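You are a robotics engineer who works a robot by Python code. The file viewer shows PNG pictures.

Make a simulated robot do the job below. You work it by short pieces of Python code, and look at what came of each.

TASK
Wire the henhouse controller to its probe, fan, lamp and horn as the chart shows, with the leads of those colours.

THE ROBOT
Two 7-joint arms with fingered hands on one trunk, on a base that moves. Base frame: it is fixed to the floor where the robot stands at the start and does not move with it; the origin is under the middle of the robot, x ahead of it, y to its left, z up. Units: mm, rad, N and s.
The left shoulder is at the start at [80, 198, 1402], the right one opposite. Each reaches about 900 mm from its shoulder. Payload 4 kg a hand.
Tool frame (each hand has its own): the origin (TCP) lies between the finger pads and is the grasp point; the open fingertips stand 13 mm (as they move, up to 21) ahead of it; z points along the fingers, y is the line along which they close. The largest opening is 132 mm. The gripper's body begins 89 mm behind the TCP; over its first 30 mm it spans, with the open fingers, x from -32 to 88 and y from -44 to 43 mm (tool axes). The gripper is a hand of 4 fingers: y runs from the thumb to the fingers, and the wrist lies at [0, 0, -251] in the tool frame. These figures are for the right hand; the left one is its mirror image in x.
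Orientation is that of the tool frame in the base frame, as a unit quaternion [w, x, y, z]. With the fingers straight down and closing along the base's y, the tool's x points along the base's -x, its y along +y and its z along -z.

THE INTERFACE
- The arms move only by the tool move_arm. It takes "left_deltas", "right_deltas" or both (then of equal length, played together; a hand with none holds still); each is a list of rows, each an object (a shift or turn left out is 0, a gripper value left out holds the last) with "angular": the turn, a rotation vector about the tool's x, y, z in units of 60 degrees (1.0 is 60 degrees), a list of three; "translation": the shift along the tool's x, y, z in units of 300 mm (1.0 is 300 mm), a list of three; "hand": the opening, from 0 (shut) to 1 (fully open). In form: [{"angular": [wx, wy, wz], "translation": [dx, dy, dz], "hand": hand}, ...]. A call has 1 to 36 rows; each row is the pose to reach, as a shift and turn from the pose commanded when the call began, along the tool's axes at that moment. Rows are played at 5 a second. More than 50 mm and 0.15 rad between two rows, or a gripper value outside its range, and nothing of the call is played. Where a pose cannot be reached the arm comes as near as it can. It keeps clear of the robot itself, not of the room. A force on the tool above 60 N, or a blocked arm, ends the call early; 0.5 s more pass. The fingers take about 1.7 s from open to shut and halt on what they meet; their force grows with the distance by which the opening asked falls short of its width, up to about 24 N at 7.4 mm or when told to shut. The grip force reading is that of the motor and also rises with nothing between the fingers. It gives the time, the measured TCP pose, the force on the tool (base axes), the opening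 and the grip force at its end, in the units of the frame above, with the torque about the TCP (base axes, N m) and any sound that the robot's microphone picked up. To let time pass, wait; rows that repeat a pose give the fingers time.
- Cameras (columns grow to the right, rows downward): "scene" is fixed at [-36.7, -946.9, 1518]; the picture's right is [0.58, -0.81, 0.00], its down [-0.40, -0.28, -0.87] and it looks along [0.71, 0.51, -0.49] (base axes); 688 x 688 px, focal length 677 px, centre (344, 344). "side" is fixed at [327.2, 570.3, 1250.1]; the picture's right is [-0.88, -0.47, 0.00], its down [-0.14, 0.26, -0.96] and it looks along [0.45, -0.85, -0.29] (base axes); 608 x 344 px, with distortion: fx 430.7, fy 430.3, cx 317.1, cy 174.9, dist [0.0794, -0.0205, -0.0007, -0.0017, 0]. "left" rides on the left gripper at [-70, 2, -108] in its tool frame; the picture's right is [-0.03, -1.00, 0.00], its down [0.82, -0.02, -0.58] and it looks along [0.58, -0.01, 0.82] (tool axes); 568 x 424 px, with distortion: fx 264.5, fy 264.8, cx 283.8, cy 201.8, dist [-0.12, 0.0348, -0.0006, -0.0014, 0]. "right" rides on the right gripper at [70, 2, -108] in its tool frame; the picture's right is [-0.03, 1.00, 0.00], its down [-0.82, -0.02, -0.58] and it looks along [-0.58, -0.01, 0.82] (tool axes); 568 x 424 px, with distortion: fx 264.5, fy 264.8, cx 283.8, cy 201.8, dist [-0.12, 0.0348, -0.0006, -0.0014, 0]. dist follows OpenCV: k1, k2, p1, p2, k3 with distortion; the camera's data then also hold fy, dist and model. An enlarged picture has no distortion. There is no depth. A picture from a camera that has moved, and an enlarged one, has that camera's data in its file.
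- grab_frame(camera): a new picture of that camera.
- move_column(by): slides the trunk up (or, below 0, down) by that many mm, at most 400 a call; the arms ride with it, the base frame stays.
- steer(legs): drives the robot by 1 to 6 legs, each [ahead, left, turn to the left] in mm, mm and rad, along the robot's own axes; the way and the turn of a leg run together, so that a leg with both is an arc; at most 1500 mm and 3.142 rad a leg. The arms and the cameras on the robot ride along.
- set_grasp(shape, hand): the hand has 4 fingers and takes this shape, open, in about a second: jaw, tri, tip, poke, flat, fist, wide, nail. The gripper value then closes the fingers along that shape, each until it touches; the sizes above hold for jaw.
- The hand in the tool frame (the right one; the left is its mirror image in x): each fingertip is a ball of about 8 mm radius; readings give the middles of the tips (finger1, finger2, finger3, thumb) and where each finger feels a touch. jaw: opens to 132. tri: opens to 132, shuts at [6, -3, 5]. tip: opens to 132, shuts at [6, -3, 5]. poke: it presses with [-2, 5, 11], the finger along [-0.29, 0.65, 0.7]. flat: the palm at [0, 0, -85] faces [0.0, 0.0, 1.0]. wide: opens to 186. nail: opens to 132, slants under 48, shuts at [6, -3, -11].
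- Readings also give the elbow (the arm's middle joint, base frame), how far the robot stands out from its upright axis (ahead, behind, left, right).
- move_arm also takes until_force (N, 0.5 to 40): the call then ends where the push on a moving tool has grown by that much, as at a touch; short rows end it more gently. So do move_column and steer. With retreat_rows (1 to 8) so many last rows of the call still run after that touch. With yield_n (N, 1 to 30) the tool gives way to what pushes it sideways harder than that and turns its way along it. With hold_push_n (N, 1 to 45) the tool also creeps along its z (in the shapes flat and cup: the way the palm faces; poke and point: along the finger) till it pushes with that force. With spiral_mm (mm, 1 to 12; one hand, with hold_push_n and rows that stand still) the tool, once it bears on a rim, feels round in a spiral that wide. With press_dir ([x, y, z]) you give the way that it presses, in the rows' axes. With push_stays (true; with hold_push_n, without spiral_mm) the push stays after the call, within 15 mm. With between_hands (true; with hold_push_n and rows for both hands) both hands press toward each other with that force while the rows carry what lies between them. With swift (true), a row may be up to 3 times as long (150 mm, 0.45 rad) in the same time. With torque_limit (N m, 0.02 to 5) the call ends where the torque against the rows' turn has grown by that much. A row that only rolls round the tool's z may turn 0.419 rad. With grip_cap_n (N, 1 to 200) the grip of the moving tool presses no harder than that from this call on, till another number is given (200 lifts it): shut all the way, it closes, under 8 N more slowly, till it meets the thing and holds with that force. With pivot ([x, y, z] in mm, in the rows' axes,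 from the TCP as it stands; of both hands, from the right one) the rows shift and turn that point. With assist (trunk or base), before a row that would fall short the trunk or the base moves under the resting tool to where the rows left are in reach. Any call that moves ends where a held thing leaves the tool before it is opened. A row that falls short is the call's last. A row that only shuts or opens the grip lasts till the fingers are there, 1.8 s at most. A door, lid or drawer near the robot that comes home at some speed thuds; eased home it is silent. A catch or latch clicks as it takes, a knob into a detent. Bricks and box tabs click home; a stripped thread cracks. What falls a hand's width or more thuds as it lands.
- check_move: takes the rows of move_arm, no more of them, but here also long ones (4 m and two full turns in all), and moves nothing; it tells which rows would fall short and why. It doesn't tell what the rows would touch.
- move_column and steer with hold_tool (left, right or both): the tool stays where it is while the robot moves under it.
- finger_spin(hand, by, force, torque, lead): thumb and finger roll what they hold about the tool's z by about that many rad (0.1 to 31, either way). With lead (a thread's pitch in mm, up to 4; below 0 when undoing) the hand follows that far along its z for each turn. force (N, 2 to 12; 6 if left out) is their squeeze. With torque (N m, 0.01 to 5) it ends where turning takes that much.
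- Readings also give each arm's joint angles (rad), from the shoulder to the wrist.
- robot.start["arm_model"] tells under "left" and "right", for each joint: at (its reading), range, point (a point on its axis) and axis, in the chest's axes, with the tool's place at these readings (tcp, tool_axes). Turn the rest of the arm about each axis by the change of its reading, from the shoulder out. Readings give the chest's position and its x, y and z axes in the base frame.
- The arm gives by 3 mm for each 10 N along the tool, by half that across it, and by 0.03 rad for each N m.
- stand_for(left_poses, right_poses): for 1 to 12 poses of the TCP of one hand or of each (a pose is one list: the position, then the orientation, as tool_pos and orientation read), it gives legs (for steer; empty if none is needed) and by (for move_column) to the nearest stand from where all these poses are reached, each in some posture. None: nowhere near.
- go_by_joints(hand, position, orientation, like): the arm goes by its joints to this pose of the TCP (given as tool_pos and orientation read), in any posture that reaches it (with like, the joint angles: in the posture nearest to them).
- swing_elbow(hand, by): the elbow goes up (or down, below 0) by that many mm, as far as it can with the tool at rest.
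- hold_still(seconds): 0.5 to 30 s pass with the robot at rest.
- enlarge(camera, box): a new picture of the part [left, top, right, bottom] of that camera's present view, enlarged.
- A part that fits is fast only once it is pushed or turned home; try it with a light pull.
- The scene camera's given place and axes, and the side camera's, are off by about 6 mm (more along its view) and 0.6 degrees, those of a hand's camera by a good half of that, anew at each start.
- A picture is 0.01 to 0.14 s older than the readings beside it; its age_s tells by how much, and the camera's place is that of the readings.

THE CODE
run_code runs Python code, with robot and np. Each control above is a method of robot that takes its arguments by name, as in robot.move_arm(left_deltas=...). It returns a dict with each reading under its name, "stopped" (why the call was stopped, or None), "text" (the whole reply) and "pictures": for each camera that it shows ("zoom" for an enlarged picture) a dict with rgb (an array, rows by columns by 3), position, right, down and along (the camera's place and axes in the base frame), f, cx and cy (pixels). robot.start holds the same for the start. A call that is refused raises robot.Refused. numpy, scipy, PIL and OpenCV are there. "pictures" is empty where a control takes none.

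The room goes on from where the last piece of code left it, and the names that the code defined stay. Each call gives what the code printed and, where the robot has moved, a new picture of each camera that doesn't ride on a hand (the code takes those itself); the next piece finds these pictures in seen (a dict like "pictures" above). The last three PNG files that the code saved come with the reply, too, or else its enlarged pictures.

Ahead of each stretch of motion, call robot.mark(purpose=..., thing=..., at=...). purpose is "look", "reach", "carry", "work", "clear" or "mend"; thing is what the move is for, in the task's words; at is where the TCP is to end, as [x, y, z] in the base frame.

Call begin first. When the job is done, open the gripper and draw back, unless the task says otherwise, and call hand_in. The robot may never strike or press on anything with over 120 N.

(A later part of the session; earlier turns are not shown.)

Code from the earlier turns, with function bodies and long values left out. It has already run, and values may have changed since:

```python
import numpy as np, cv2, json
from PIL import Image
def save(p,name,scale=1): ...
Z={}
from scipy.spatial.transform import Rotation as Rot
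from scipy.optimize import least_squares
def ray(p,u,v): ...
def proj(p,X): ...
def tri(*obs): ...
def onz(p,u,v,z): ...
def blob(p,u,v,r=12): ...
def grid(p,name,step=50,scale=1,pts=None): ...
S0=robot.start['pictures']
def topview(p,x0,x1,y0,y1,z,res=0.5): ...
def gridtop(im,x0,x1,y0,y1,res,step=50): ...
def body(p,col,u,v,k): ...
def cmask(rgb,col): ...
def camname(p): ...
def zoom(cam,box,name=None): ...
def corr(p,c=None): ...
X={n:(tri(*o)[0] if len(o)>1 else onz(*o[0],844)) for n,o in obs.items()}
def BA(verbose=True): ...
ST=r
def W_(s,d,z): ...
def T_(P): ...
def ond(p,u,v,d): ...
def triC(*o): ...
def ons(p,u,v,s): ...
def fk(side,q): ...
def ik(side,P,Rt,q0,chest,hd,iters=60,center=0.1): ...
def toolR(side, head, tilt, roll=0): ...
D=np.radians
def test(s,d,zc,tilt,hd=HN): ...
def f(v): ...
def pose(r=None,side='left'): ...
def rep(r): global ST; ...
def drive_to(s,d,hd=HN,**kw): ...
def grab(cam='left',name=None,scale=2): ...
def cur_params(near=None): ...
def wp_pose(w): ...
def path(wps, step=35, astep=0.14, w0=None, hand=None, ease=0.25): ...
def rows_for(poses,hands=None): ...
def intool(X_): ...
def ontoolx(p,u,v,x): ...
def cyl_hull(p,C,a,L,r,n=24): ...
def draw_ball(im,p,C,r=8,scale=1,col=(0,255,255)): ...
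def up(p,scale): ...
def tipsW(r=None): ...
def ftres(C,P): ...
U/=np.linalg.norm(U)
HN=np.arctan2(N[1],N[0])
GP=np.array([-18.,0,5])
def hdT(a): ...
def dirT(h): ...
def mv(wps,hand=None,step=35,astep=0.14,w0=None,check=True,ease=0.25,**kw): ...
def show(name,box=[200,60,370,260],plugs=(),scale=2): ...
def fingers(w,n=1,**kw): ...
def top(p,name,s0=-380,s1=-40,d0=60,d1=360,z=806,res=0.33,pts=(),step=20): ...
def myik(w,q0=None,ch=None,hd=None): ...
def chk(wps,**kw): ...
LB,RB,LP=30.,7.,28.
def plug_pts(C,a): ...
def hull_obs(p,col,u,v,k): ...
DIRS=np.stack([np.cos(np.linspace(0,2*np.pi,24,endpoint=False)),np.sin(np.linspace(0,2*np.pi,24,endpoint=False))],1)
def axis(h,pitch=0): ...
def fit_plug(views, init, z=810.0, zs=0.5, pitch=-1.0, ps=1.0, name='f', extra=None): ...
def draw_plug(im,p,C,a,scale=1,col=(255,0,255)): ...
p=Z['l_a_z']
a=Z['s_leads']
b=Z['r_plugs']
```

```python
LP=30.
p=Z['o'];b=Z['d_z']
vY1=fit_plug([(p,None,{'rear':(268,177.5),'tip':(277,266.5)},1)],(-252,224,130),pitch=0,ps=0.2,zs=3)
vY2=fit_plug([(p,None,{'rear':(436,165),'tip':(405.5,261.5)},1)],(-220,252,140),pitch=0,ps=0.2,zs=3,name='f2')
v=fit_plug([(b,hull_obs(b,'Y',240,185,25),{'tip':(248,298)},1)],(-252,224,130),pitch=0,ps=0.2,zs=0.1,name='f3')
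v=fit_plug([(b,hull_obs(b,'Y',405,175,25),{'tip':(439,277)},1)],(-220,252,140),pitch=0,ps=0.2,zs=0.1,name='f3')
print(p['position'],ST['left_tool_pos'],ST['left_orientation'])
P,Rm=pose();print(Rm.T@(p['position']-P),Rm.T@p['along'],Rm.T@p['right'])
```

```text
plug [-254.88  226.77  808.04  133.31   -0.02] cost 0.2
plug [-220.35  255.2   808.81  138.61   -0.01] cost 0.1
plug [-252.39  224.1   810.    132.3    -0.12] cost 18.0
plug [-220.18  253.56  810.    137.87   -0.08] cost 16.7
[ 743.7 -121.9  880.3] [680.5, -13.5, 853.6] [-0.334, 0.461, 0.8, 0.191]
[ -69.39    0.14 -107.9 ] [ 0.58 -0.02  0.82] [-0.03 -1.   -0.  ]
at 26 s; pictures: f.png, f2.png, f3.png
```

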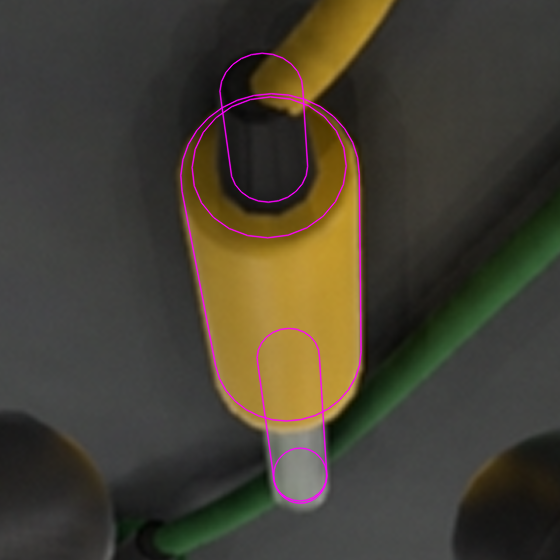

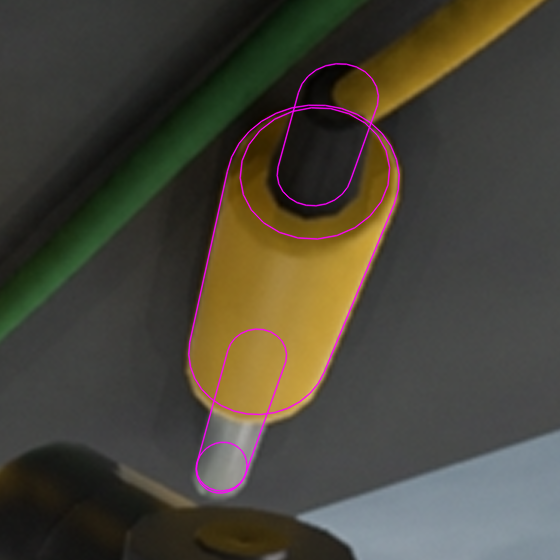

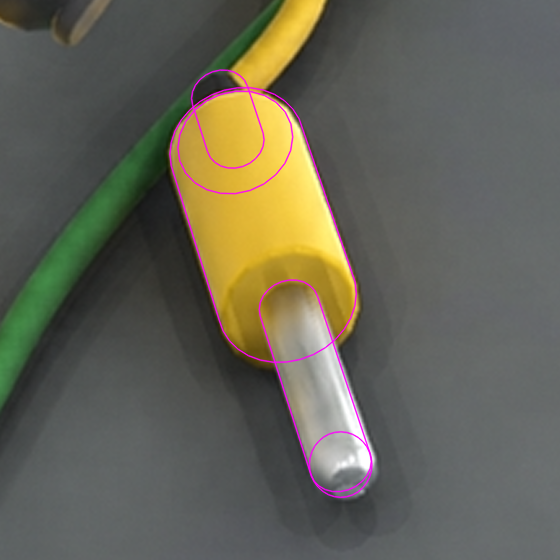

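```python
def camR(p):
    Rm=np.stack([p['right'],p['down'],p['along']],1);U_,_,Vt=np.linalg.svd(Rm);return U_@Vt
np.set_printoptions(precision=4)
P,Rm=pose(robot.start);p=S0['left'];print(Rm.T@(p['position']-P));print((Rm.T@camR(p)).T)
P,Rm=pose(robot.start,'right');p=S0['right'];print(Rm.T@(p['position']-P));print((Rm.T@camR(p)).T)
q=[-0.001,0.083,0.997,0.0];Rm=Rot.from_quat(q[1:]+q[:1]).as_matrix();P=np.array([716.8,-332.6,911.0]);p=Z['l_a'];print(Rm.T@(p['position']-P));print((Rm.T@camR(p)).T)
P,Rm=pose();p=Z['o'];print(Rm.T@(p['position']-P));print((Rm.T@camR(p)).T)
r=robot.grab_frame(camera='left');print(r.keys(),r['pictures']['left']['position'])
r=robot.check_move(left_deltas=[{}]);print(r.keys(),r['text'])
np.set_printoptions(precision=2)
```

```text
[ -68.6825    2.1175 -108.8336]
[[-0.0255 -0.9997 -0.0013]
 [ 0.8167 -0.0201 -0.5767]
 [ 0.5765 -0.0157  0.8169]]
[  71.3975    1.3428 -107.9   ]
[[-0.0265  0.9996 -0.0012]
 [-0.8165 -0.0223 -0.577 ]
 [-0.5768 -0.0143  0.8168]]
[ -69.1937    0.8713 -107.8382]
[[-0.0249 -0.9997  0.0009]
 [ 0.817  -0.0209 -0.5763]
 [ 0.5761 -0.0137  0.8172]]
[ -69.3881    0.1403 -107.9025]
[[-0.0261 -0.9997 -0.0039]
 [ 0.8169 -0.0191 -0.5765]
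 [ 0.5762 -0.0183  0.8171]]
dict_keys(['stopped', 'text', 'taken', 'pictures']) [ 743.7 -121.9  880.3]
dict_keys(['stopped', 'text', 'every row is in reach', 'left fingertips at the last pose, as now bent (base frame)', 'pictures']) every row is in reach
left fingertips at the last pose, as now bent (base frame): [[702.0, -10.0, 838.0], [688.0, 11.0, 863.0], [654.0, -9.0, 863.0], [666.0, -31.0, 838.0]]
at 26 s; pictures: scene, side
```

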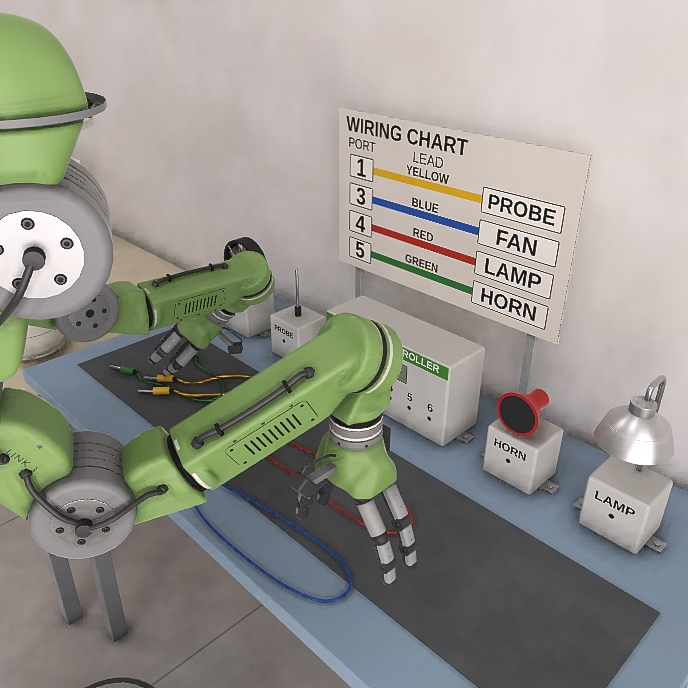

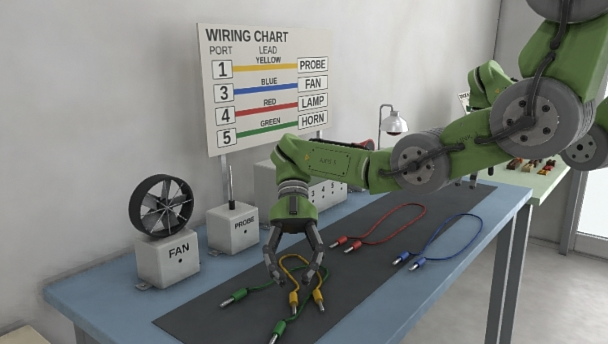

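```python
MP=np.array([-69.7,1.6,-108.1]);MR=np.array([[-0.0255,-0.9997,-0.0005],[0.8168,-0.0210,-0.5766],[0.5764,-0.0150,0.8170]]).T
U_,_,Vt=np.linalg.svd(MR);MR=U_@Vt
POSE=None
_pose=pose
def pose(r=None,side='left'):
    if r is None and side=='left' and POSE is not None and POSE[2] is ST: return POSE[0],POSE[1]
    return _pose(r,side)
def sync(wc=0.6):
    global POSE
    p=robot.grab_frame(camera='left')['pictures']['left']
    Rc=camR(p)@MR.T;Pc=p['position']-Rc@MP;P,Rm=_pose(ST)
    Rm=Rm@Rot.from_rotvec(wc*Rot.from_matrix(Rm.T@Rc).as_rotvec()).as_matrix()
    POSE=(P+wc*(Pc-P),Rm,ST)
def fixcam(p):
    if p['cam']=='left':
        if POSE is None or POSE[2] is not ST: sync()
        P,Rm=pose();p['position']=P+Rm@MP;p['right'],p['down'],p['along']=(Rm@MR).T
    return p
def zoom(cam,box,name=None,sv=True):
    p=robot.enlarge(camera=cam,box=[int(b) for b in box])['pictures']['zoom'];p['cam']=cam;fixcam(p)
    if name:
        Z[name]=p
        if sv: save(p,name+'.png')
    return p
def grab(cam='left',name=None,scale=2):
    p=robot.grab_frame(camera=cam)['pictures'][cam];p['cam']=cam;fixcam(p)
    if name: Z[name]=p; save(p,name+'.png',scale)
    return p
_mv=mv
def mv(*a,**k):
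    if POSE is None or POSE[2] is not ST: sync()
    return _mv(*a,**k)
sync();print(cur_params(130))
h=132.6;g=np.array([-252.4,224.3,0])-8.5*dirT(h);print(g)
robot.mark(purpose='reach',thing='yellow lead, left plug',at=wp_pose([g[0],g[1],812,h,45,0])[0].tolist())
mv([[g[0],g[1],825,h,45],[g[0],g[1],816,h,45]],step=10,hand=(25/132,21/132))
mv([[g[0],g[1],809.5,h,45]],step=1.5,ease=0,until_force=2.0)
show('o',plugs=[(W_(-252.4,224.3,810),axis(h))]);zoom('side',[260,260,345,320],'d_z');
```

```text
[-242.97  216.82  837.34  129.97   45.24    0.  ]
[-246.14  218.55    0.  ]
t 26.8 stop: None | tcp [678.3  -9.3 833.7] T [-254.33  224.52  833.7 ] | F(s,in,z) [-0.03  0.2   0.4 ] w 20.3 gf 0.1 q [-0.051, 0.182, 0.583, 0.749, 1.311, 2.803, 2.557]
   > left joints allow a turn about the tool's z of: [6.109, -0.524]
   pinch [-247.45  218.32  817.47  132.42   44.77    0.  ] rows 4
t 28.2 stop: stopped in row 5 (left hand): the force on the tool changed by as much as was asked; the commanded pose now lies on the row's line, as far along as the tool got | tcp [679.2 -11.9 828.4] T [-251.92  223.19  828.4 ] | F(s,in,z) [ 0.93  1.07 -0.3 ] w 20.2 gf 0.1 q [-0.052, 0.204, 0.536, 0.763, 1.328, 2.786, 2.592]
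   > left joints allow a turn about the tool's z of: [6.109, -0.349]
   > stopped in row 5 (left hand): the force on the tool changed by as much as was asked; the commanded pose now lies on the row's line, as far along as the tool got
   pinch [-245.17  216.84  812.18  132.84   44.74    0.  ] rows 7
at 28 s; pictures: scene, side, o.png, d_z.png
```

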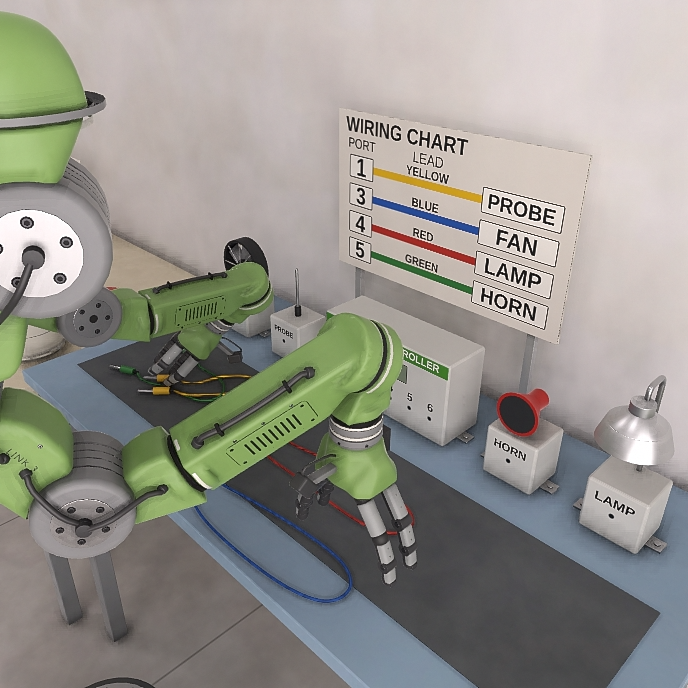

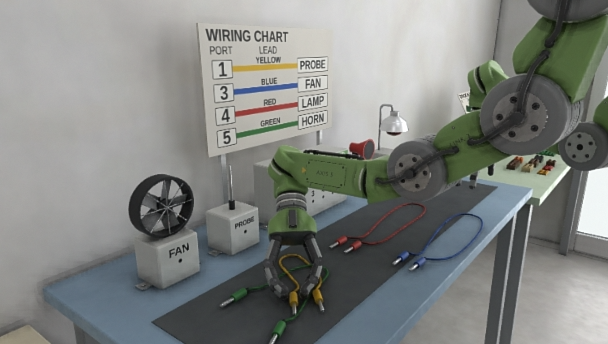

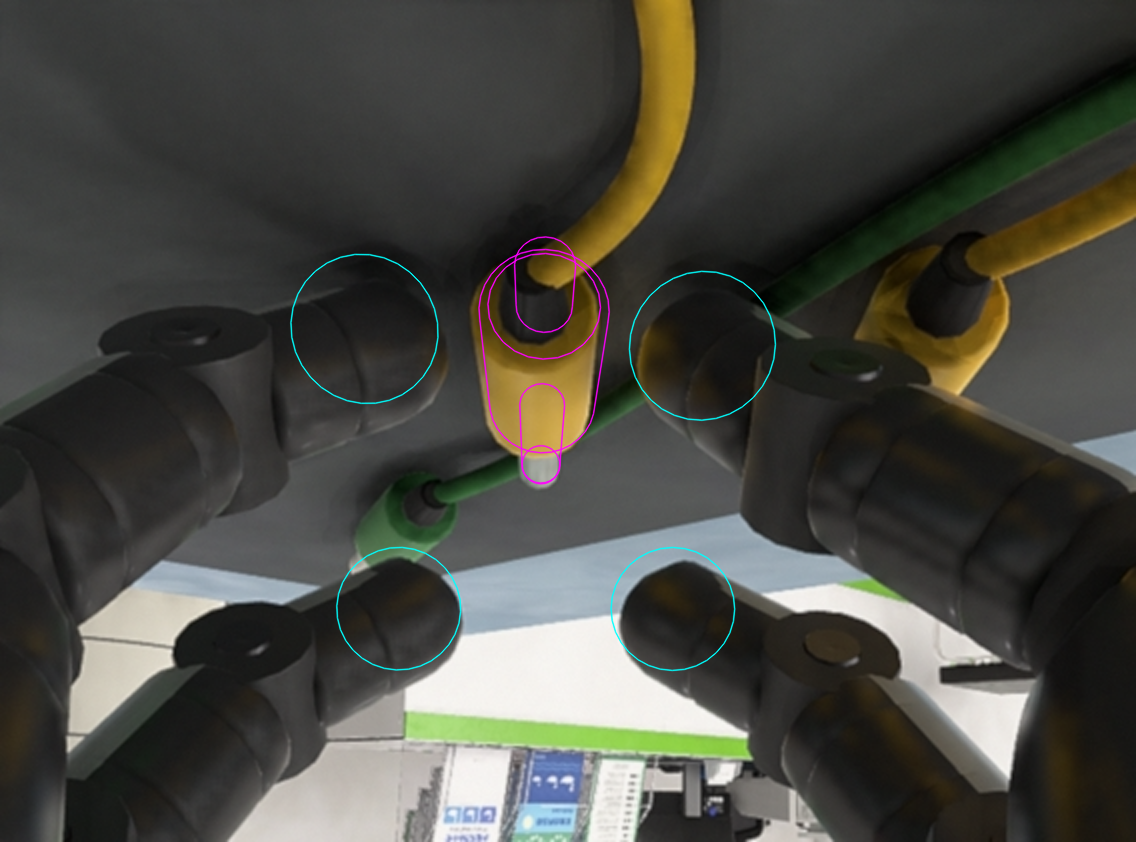

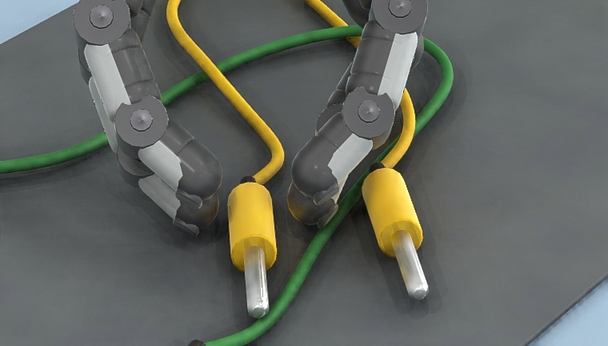

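```python
fingers(0)
show('o',plugs=[(W_(-252.4,224.3,810),axis(h))]);zoom('side',[260,260,345,320],'d_z');zoom('scene',[120,330,220,410],'s_z');print(cur_params(130))
```

```text
t 29.3 stop: None | tcp [678.9 -11.8 828.5] T [-251.97  223.5   828.5 ] | F(s,in,z) [-0.48 -0.18  0.4 ] w 3.3 gf 10.4 q [-0.052, 0.204, 0.536, 0.763, 1.328, 2.787, 2.592]
   > left_touch: [[-19.3, 7.0, 6.8], -, -, [-19.4, -6.5, 6.2]]
   > left joints allow a turn about the tool's z of: [6.109, -0.349]
   tips [[-18.3, 12.7, 5.1], [17.7, 6.3, 5.0], [18.5, -5.7, 5.7], [-17.8, -12.2, 5.6]]
[-245.85  218.69  812.97  132.85   44.82    0.  ]
at 29 s; pictures: scene, side, o.png, d_z.png, s_z.png
```

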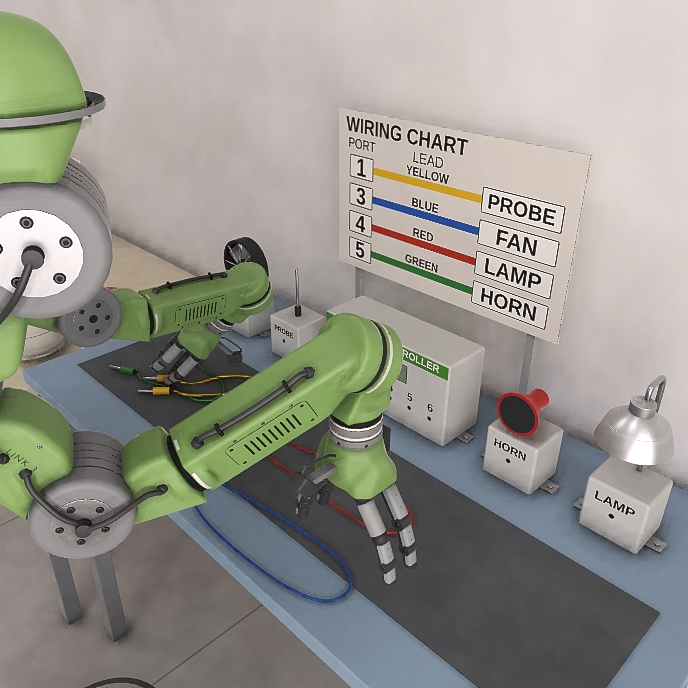

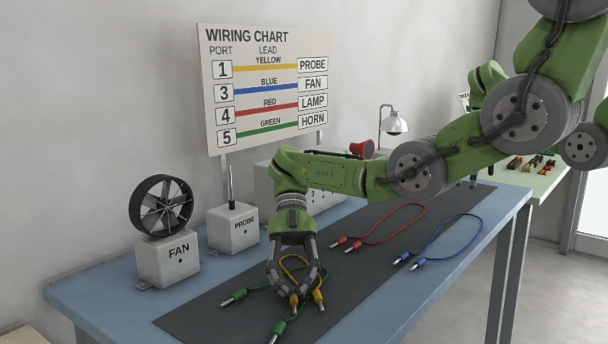

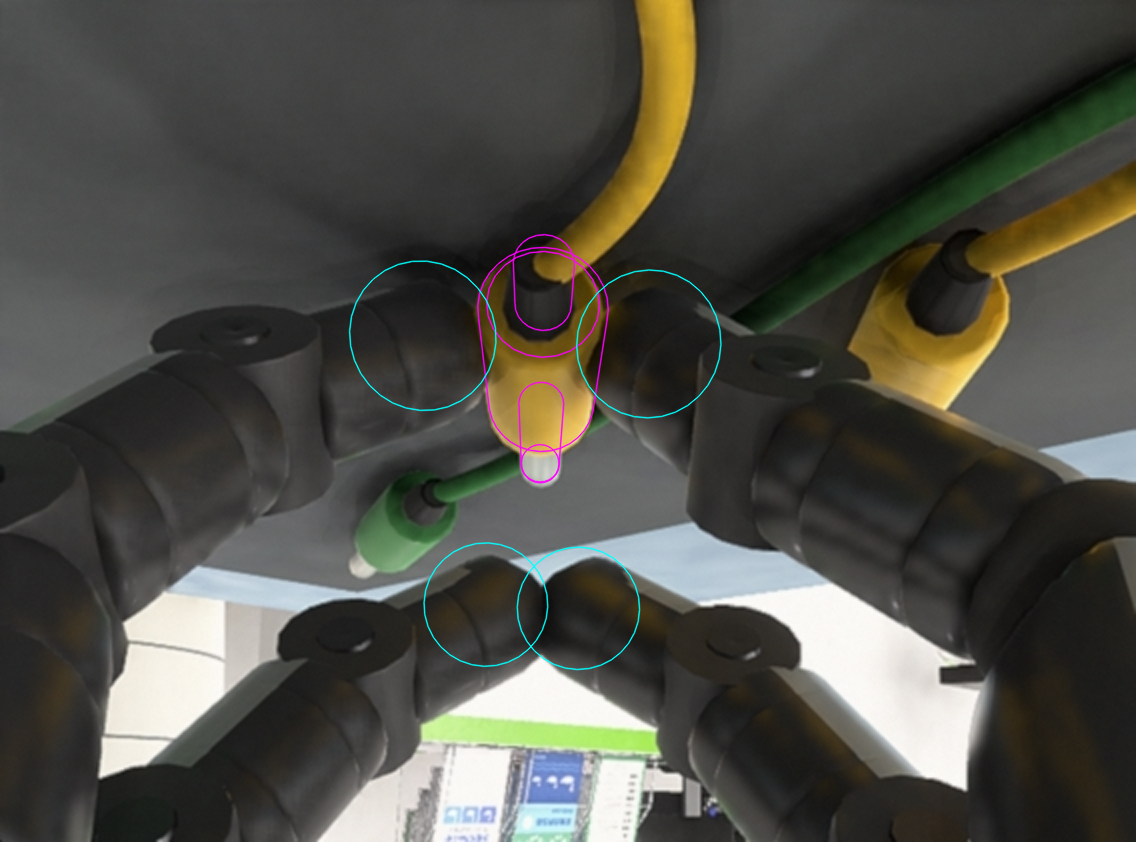

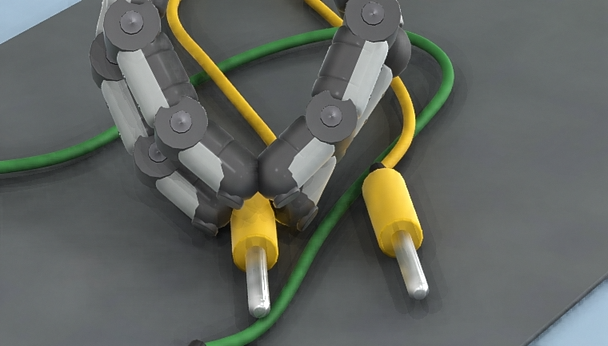

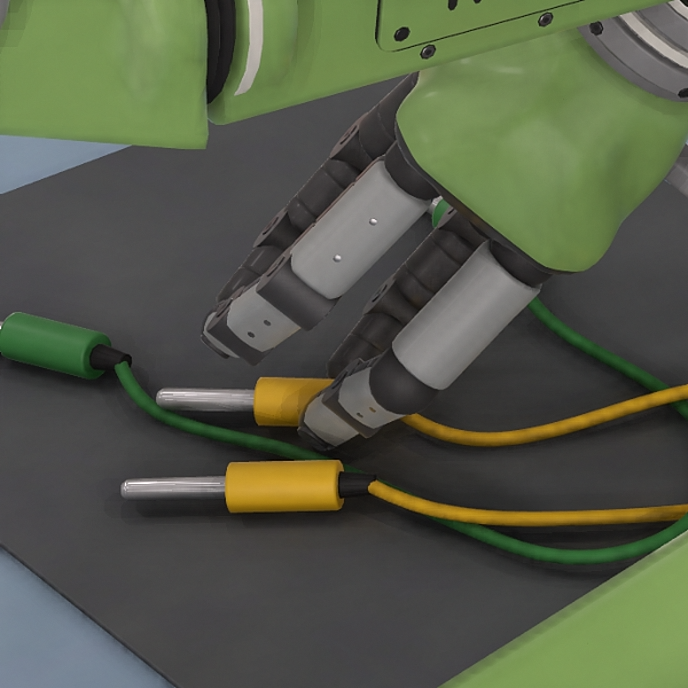

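```python
def set_held(C,a):
    # reference point: on the plug's axis between the pads
    global GP,HELD
    P,Rm=pose();c=Rm.T@(C-P);at=Rm.T@a;k=np.array([-19.3,0,6.5]);t=(k-c)@at
    GP=c+t*at;HELD=dict(c=c,a=at,g=LB/2-t);print('held',GP,at,'g',round(HELD['g'],1))
set_held(W_(-252.4,224.3,810.1),axis(132.6))
def cur_params(near=None):
    P,Rm=pose();y=Rm[:,1];h=np.arctan2(y[1],y[0])+np.pi/2
    f=least_squares(lambda v:np.concatenate([Rot.from_matrix(toolR('left',*v).T@Rm).as_rotvec(),[1e-2*HEADP(v)]]),[h,0.6,0])
    return f
def cur_params(near=0,roll=None):
    # heading, tilt, roll: R = Rz(h) Rx(roll) Ry(tilt); the tool's y gives two, so take the roll from y's slope
    P,Rm=pose();y=Rm[:,1];h=np.arctan2(y[1],y[0])+np.pi/2
    f=least_squares(lambda v:Rot.from_matrix(toolR('left',*v).T@Rm).as_rotvec(),[h,0.6,0])
    h=np.degrees(f.x[0]-HN);h+=360*np.round((near-h)/360)
    return np.array([*T_(P+Rm@GP),h,np.degrees(f.x[1]),np.degrees(f.x[2])])
print(cur_params(130))
zs=X['1'][2];sp=T_(X['probe'])[0]
robot.mark(purpose='carry',thing='yellow lead, first plug to the probe socket',at=wp_pose([sp,24,zs,0,70,20])[0].tolist())
mv([[-241,210,850,128,45,0],[-262,128,885,85,45,5],[-222,92,875,35,45,15],[sp,68,zs,0,45,20]],step=30,astep=0.12)
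def held():
    P,Rm=pose();return P+Rm@HELD['c'],Rm@HELD['a']
def ring(im,p,C,r,scale,col=(0,255,0)):
    th=np.linspace(0,2*np.pi,32,endpoint=False);h=proj(p,C+r*(np.outer(np.cos(th),U)+np.outer(np.sin(th),[0,0,1.])))
    cv2.polylines(im,[np.round(((h+.5)*scale-.5)*16).astype(np.int32)],True,col,1,cv2.LINE_AA,4)
def showh(sock=None,name='o',box=[225,110,345,220],scale=2):
    p=zoom('left',box,name,False);im=up(p,scale);pc=corr(p);draw_plug(im,pc,*held(),scale)
    if sock: ring(im,pc,X[sock],3.5,scale)
    Image.fromarray(im).save(name+'.png');return p
showh('probe');grab('left','l',2);zoom('side',[200,190,340,330],'d_z');print(ST['left_fingertips'])
```

```text
held [-19.93   0.29   7.13] [0.71 0.   0.7 ] g 23.5
[-246.15  218.55  810.1   132.85   44.82   -0.24]
t 33.5 stop: stopped in row 19 (left hand): the held thing left the tool; the commanded pose is now the measured one | tcp [816.2 -71.2 891.8] T [-216.61   78.14  891.8 ] | F(s,in,z) [-0.29 -0.66 -0.8 ] w 0.0 gf 11.6 q [-0.166, -0.208, 0.675, 1.33, 2.011, 1.564, 1.712]
   > left joints allow a turn about the tool's z of: [5.061, -1.222]
   > stopped in row 19 (left hand): the held thing left the tool; the commanded pose is now the measured one
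   pinch [-216.11   88.34  873.26   30.81   45.11   15.38] rows 22
[[-17.8, 7.5, 6.3], [18.1, 6.9, 6.4], [18.7, -6.3, 6.2], [-18.3, -6.1, 5.8]]
at 34 s; pictures: scene, side, o.png, l.png, d_z.png
```

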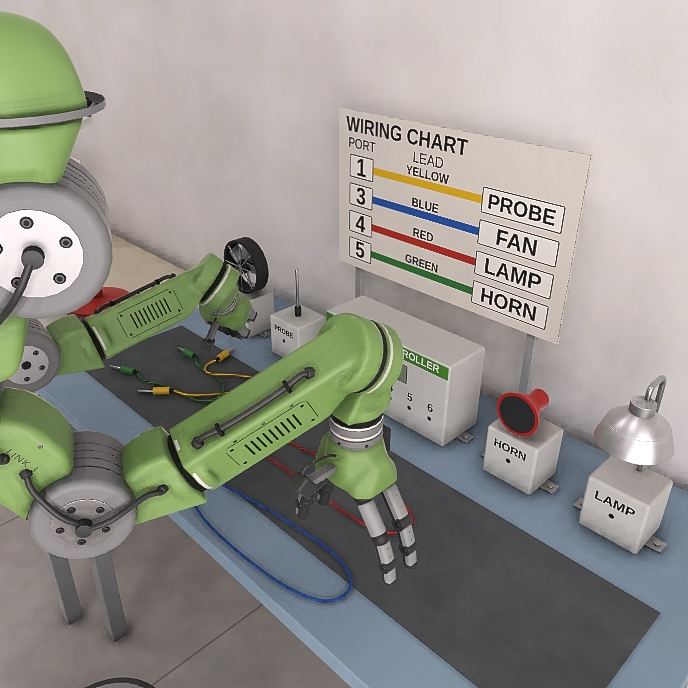

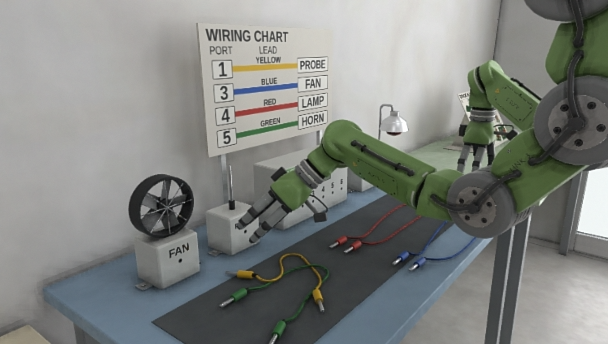

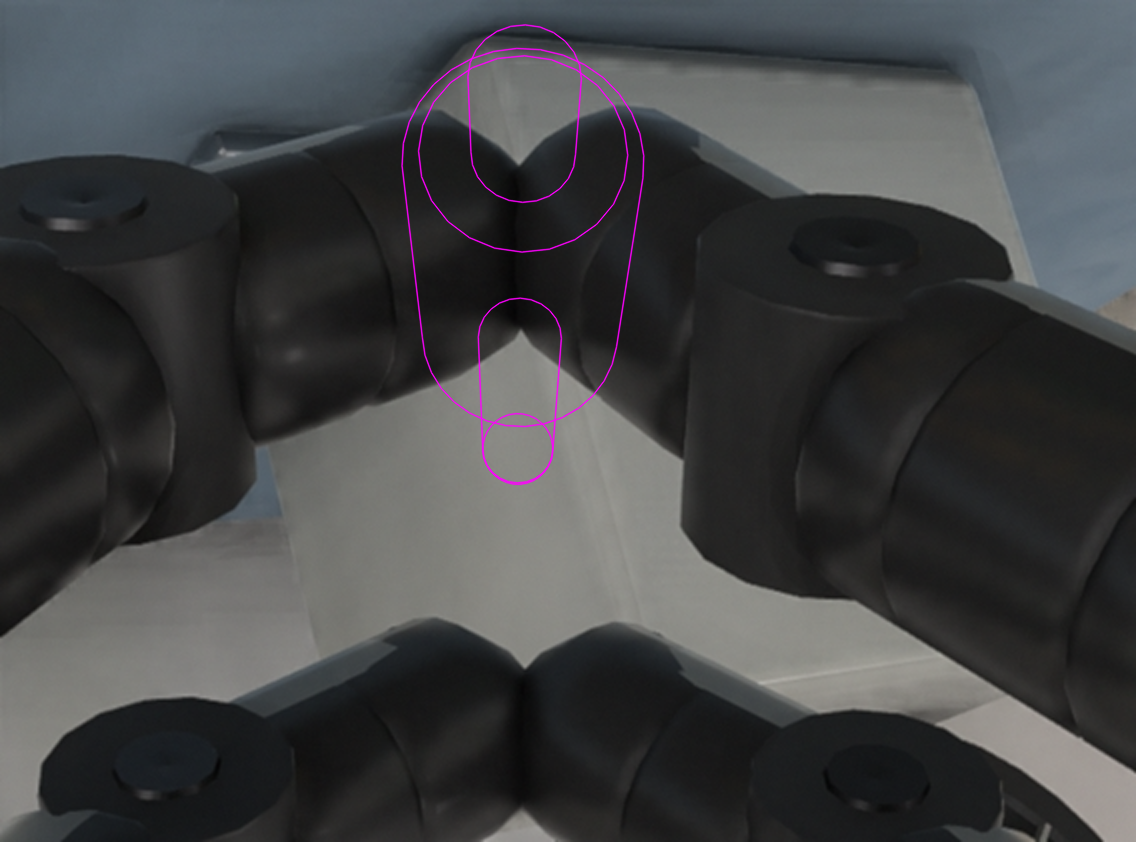

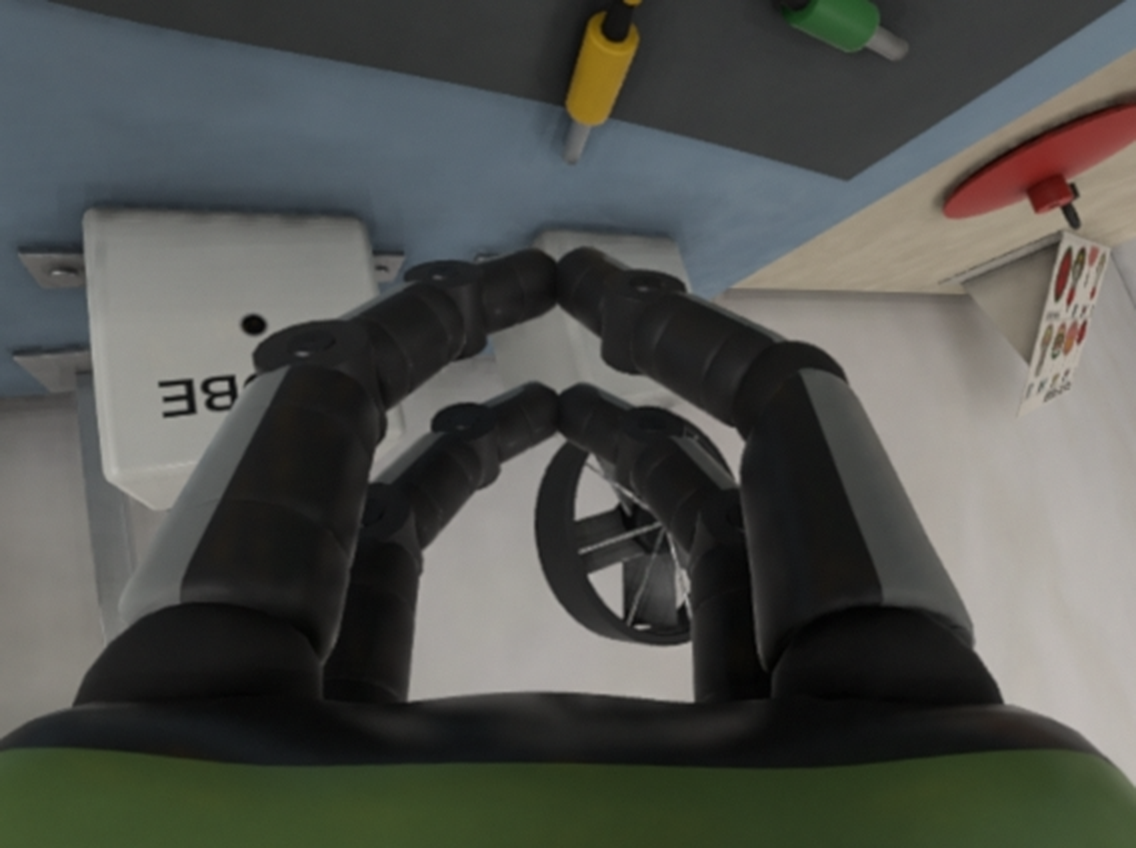

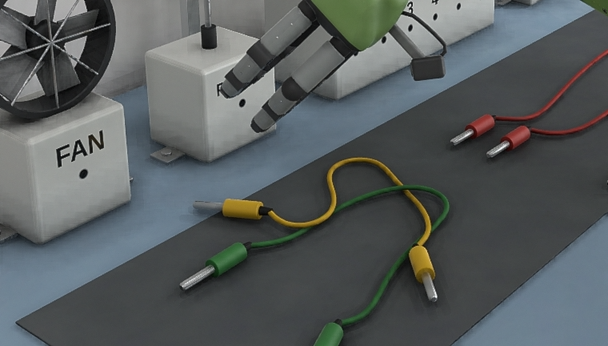

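```python
P,Rm=pose()
for t in [(18,82,13),(-18,82,13),(18,-82,13),(-18,-82,13),(30,82,-20)]: print(T_(P+Rm@np.array(t)))
a=zoom('scene',[150,320,260,410],'s_z');b=zoom('side',[205,245,335,330],'d_z')
top(a,'t1',s0=-380,s1=-100,d0=20,d1=280);top(b,'t2',s0=-380,s1=-40,d0=20,d1=300)
c=zoom('left',[240,0,360,95],'l_z')
```

```text
[-158.94   18.01  873.02]
[-151.72   43.3   848.44]
[-294.66   99.08  916.62]
[-287.45  124.38  892.04]
[-144.04   26.46  903.67]
at 34 s; pictures: t1.png, t2.png, l_z.png
```

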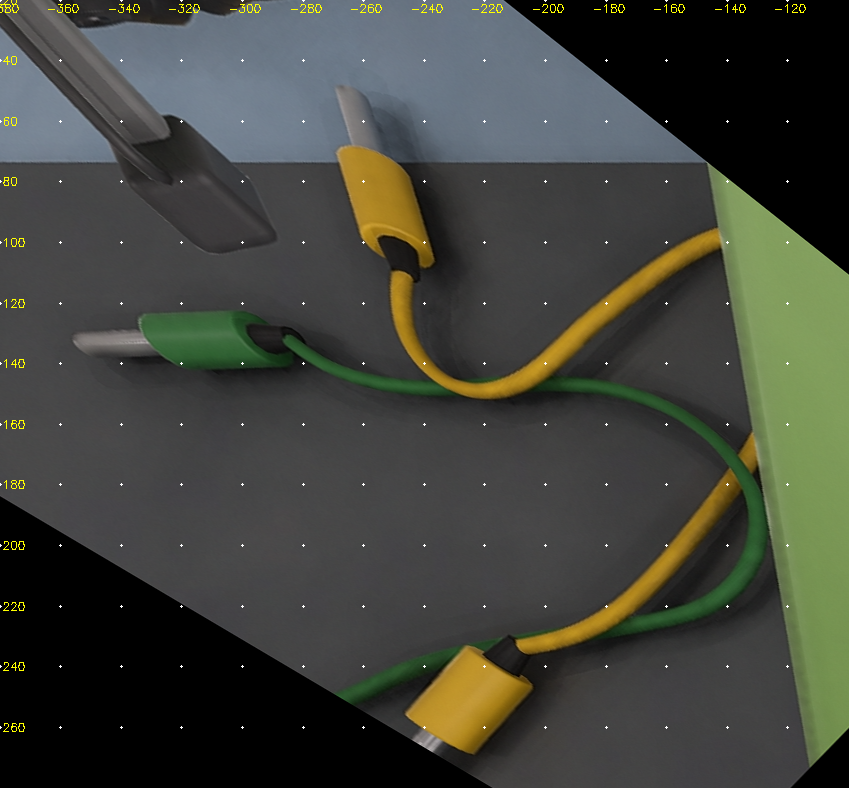

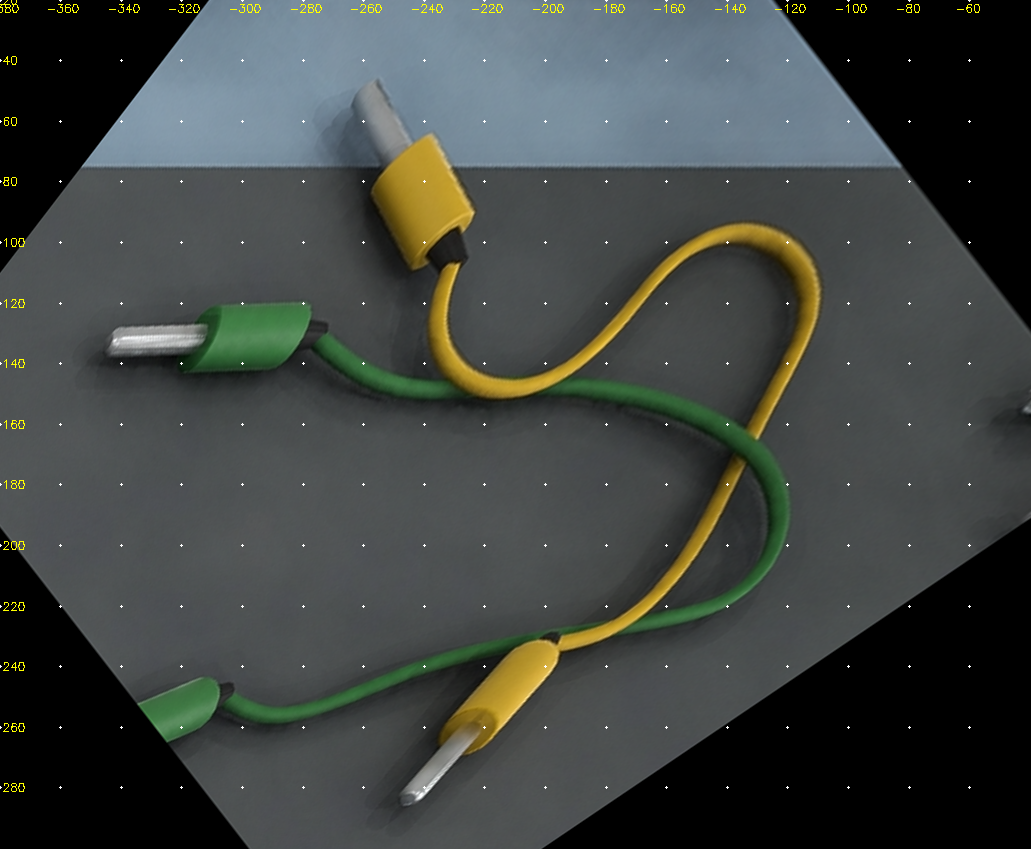

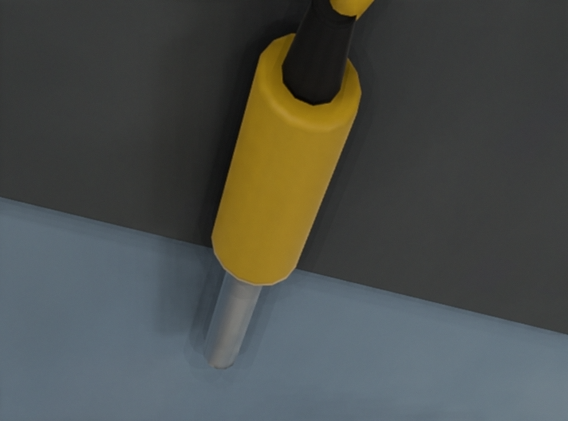

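```python
c=Z['l_z'];a=Z['s_z'];b=Z['d_z']
def hp_auto(p,col,v,k):
    uv=proj(corr(p),W_(v[0],v[1],810)+np.array([0,0,3]));return hull_obs(p,col,uv[0],uv[1],k)
vY1=fit_plug([(c,None,{'rear':(313,72),'tip':(221,356)},1),(a,hp_auto(a,'Y',(-246,91),21),{},0.7),(b,hp_auto(b,'Y',(-246,91),15),{},0.7)],(-246,91,20),pitch=0,ps=0.5)
h=vY1[3];g=vY1[:3]-8*dirT(h)
robot.mark(purpose='mend',thing='yellow lead, first plug (slipped out, take it anew)',at=W_(g[0],g[1],825).tolist())
rep(robot.set_grasp(shape='nail',hand='left'));print(ST['left_fingertips'])
GP=np.array([-18.,0,-4]);sync()
mv([[g[0],g[1],840,h,45,0]],step=12,hand=(1,24/132),astep=0.06)
print(ST['left_fingertips'])
show('o',box=[170,20,400,240]);zoom('scene',[170,280,280,390],'s_z');zoom('side',[205,215,305,300],'d_z');
```

```text
plug [-246.28   92.22  810.67   21.18   -2.35] cost 12.0
t 34.5 stop: None | tcp [816.3 -71.  892.1] T [-216.82   78.08  892.1 ] | F(s,in,z) [-0.35  0.25 -0.2 ] w 122.3 gf 0.1 q [-0.166, -0.206, 0.675, 1.328, 2.009, 1.564, 1.712]
[[-18.1, 69.0, 7.2], [18.2, 69.4, 7.5], [17.8, -69.1, 7.5], [-18.6, -71.4, 5.7]]
t 36.6 stop: None | tcp [814.2 -36.3 850.4] T [-250.67   86.01  850.4 ] | F(s,in,z) [-0.34 -0.97 -0.6 ] w 31.4 gf 0.0 q [0.11, -0.325, 0.599, 1.454, 2.601, 1.147, 1.576]
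   > left joints allow a turn about the tool's z of: [4.712, -1.396]
   pinch [-245.    100.55  840.58   21.54   44.71    0.36] rows 7
[[-18.3, 22.7, -10.5], [18.1, 22.0, -11.6], [17.8, -21.4, -10.9], [-17.9, -28.5, -9.4]]
at 37 s; pictures: scene, side, o.png, s_z.png, d_z.png
```

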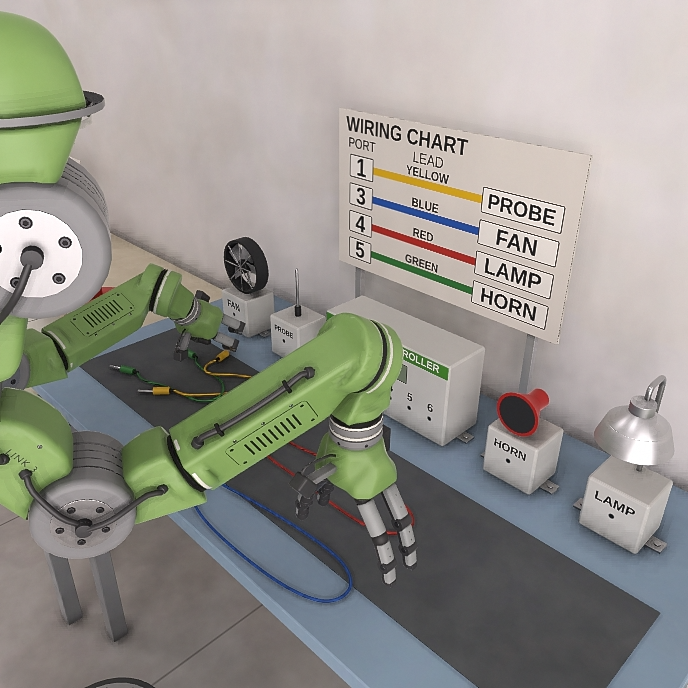

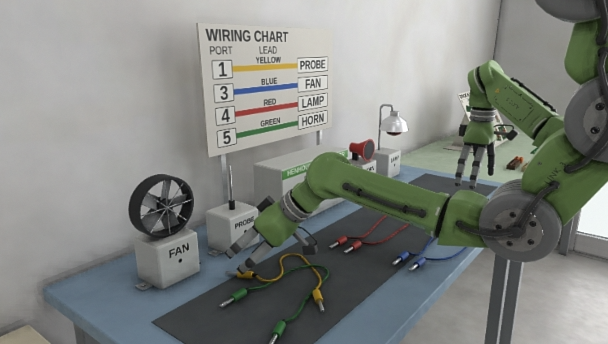

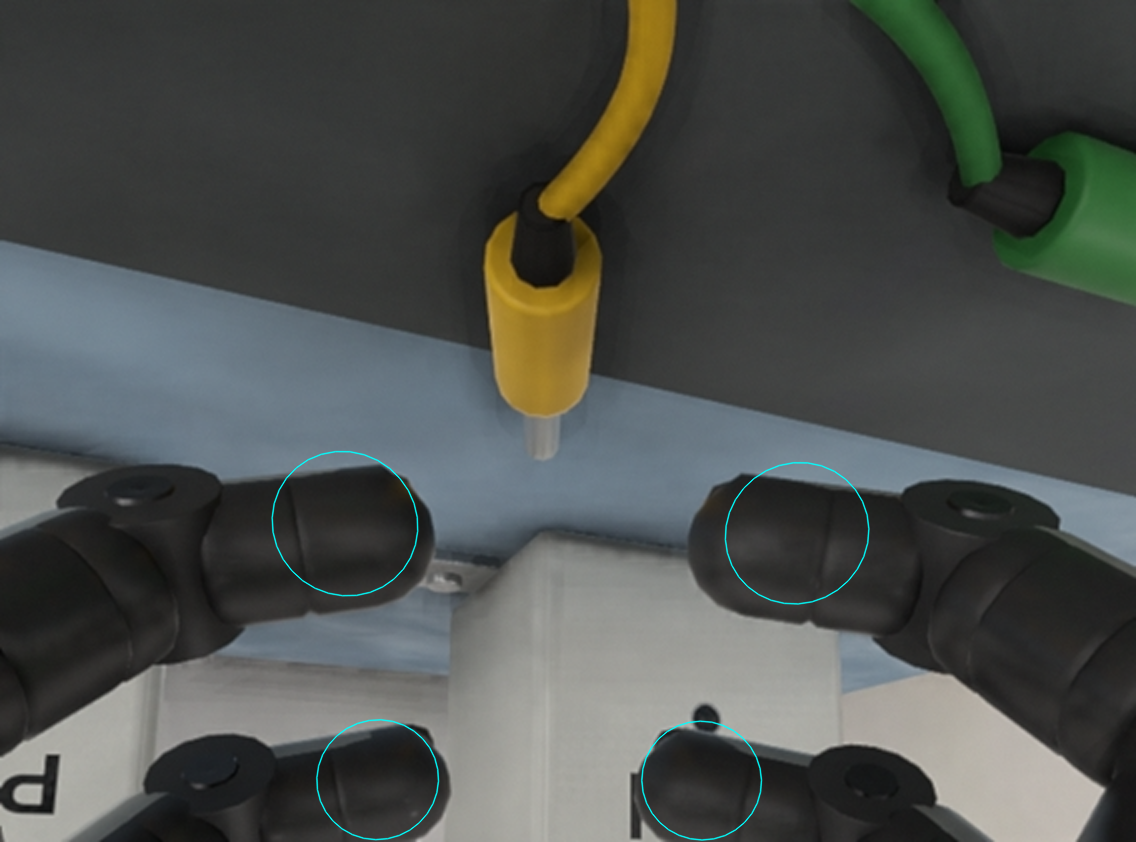

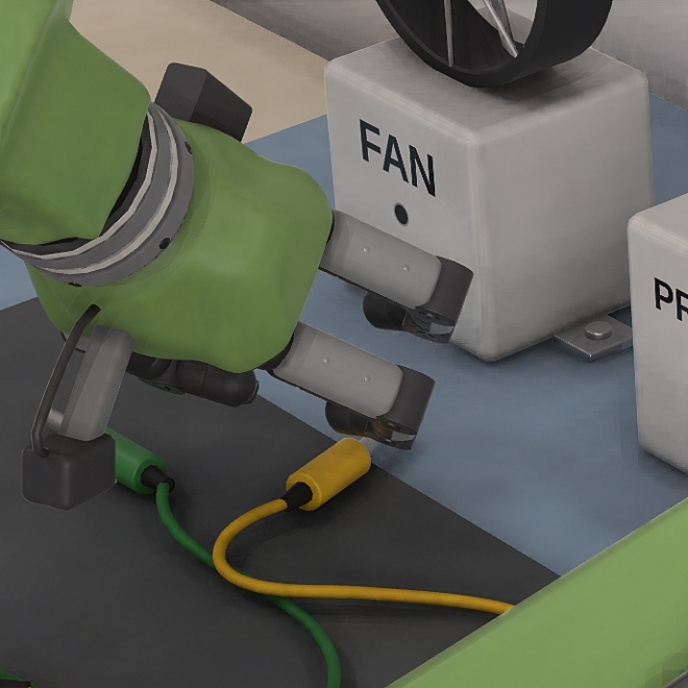

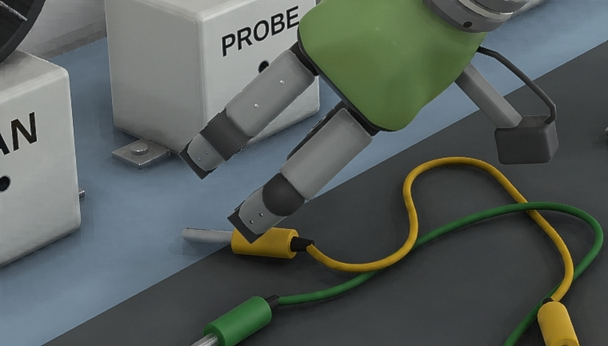

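```python
p=Z['o']
GP=np.array([-18.,0,-11]);print(cur_params(21))
v=fit_plug([(p,None,{'rear':(271.5,131),'tip':(270.5,222)},1),(Z['s_z'],hp_auto(Z['s_z'],'Y',(-246,92),21),{},0.7)],(-246,91,20),pitch=-1,ps=1.5)
h=v[3];g=v[:3]-7.5*dirT(h);print(g)
mv([[g[0],g[1],826,h,45],[g[0],g[1],815,h,45]],step=10,hand=(24/132,24/132))
mv([[g[0],g[1],807,h,45]],step=1.5,ease=0,until_force=3.0)
print(ST['left_fingertips']);sync();print(cur_params(21))
show('o',box=[200,80,370,260],plugs=[(W_(*v[:3]),axis(v[3],v[4]))]);zoom('scene',[180,310,260,390],'s_z');zoom('side',[215,240,295,300],'d_z');
```

```text
[-242.89  105.09  846.13   21.54   44.72    0.35]
plug [-248.2    89.94  810.21   21.31   -3.11] cost 5.1
[-245.47   96.93  810.21]
t 38.3 stop: None | tcp [822.6 -35.7 820.9] T [-252.68   77.83  820.9 ] | F(s,in,z) [ 0.04 -0.81 -0.2 ] w 23.6 gf 0.1 q [0.12, -0.267, 0.531, 1.375, 2.641, 1.03, 1.616]
   > left joints allow a turn about the tool's z of: [4.712, -1.396]
   pinch [-245.28   96.96  815.98   21.15   44.93   -0.  ] rows 5
t 39.9 stop: stopped in row 6 (left hand): the force on the tool changed by as much as was asked; the commanded pose now lies on the row's line, as far along as the tool got | tcp [821.9 -36.4 817.2] T [-251.87   78.4   817.2 ] | F(s,in,z) [-0.37 -0.77  1.3 ] w 23.9 gf 0.0 q [0.122, -0.265, 0.524, 1.37, 2.644, 1.019, 1.62]
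   > left_touch: [[-22.7, 14.9, -3.0], -, -, -]
   > left joints allow a turn about the tool's z of: [4.712, -1.396]
   > stopped in row 6 (left hand): the force on the tool changed by as much as was asked; the commanded pose now lies on the row's line, as far along as the tool got
   pinch [-244.47   97.55  812.33   21.11   44.77   -0.09] rows 6
[[-17.7, 20.2, -9.9], [17.9, 19.9, -10.8], [18.5, -19.9, -9.7], [-18.3, -20.4, -11.6]]
[-244.35   97.65  811.75   21.09   44.83   -0.06]
at 40 s; pictures: scene, side, o.png, s_z.png, d_z.png
```

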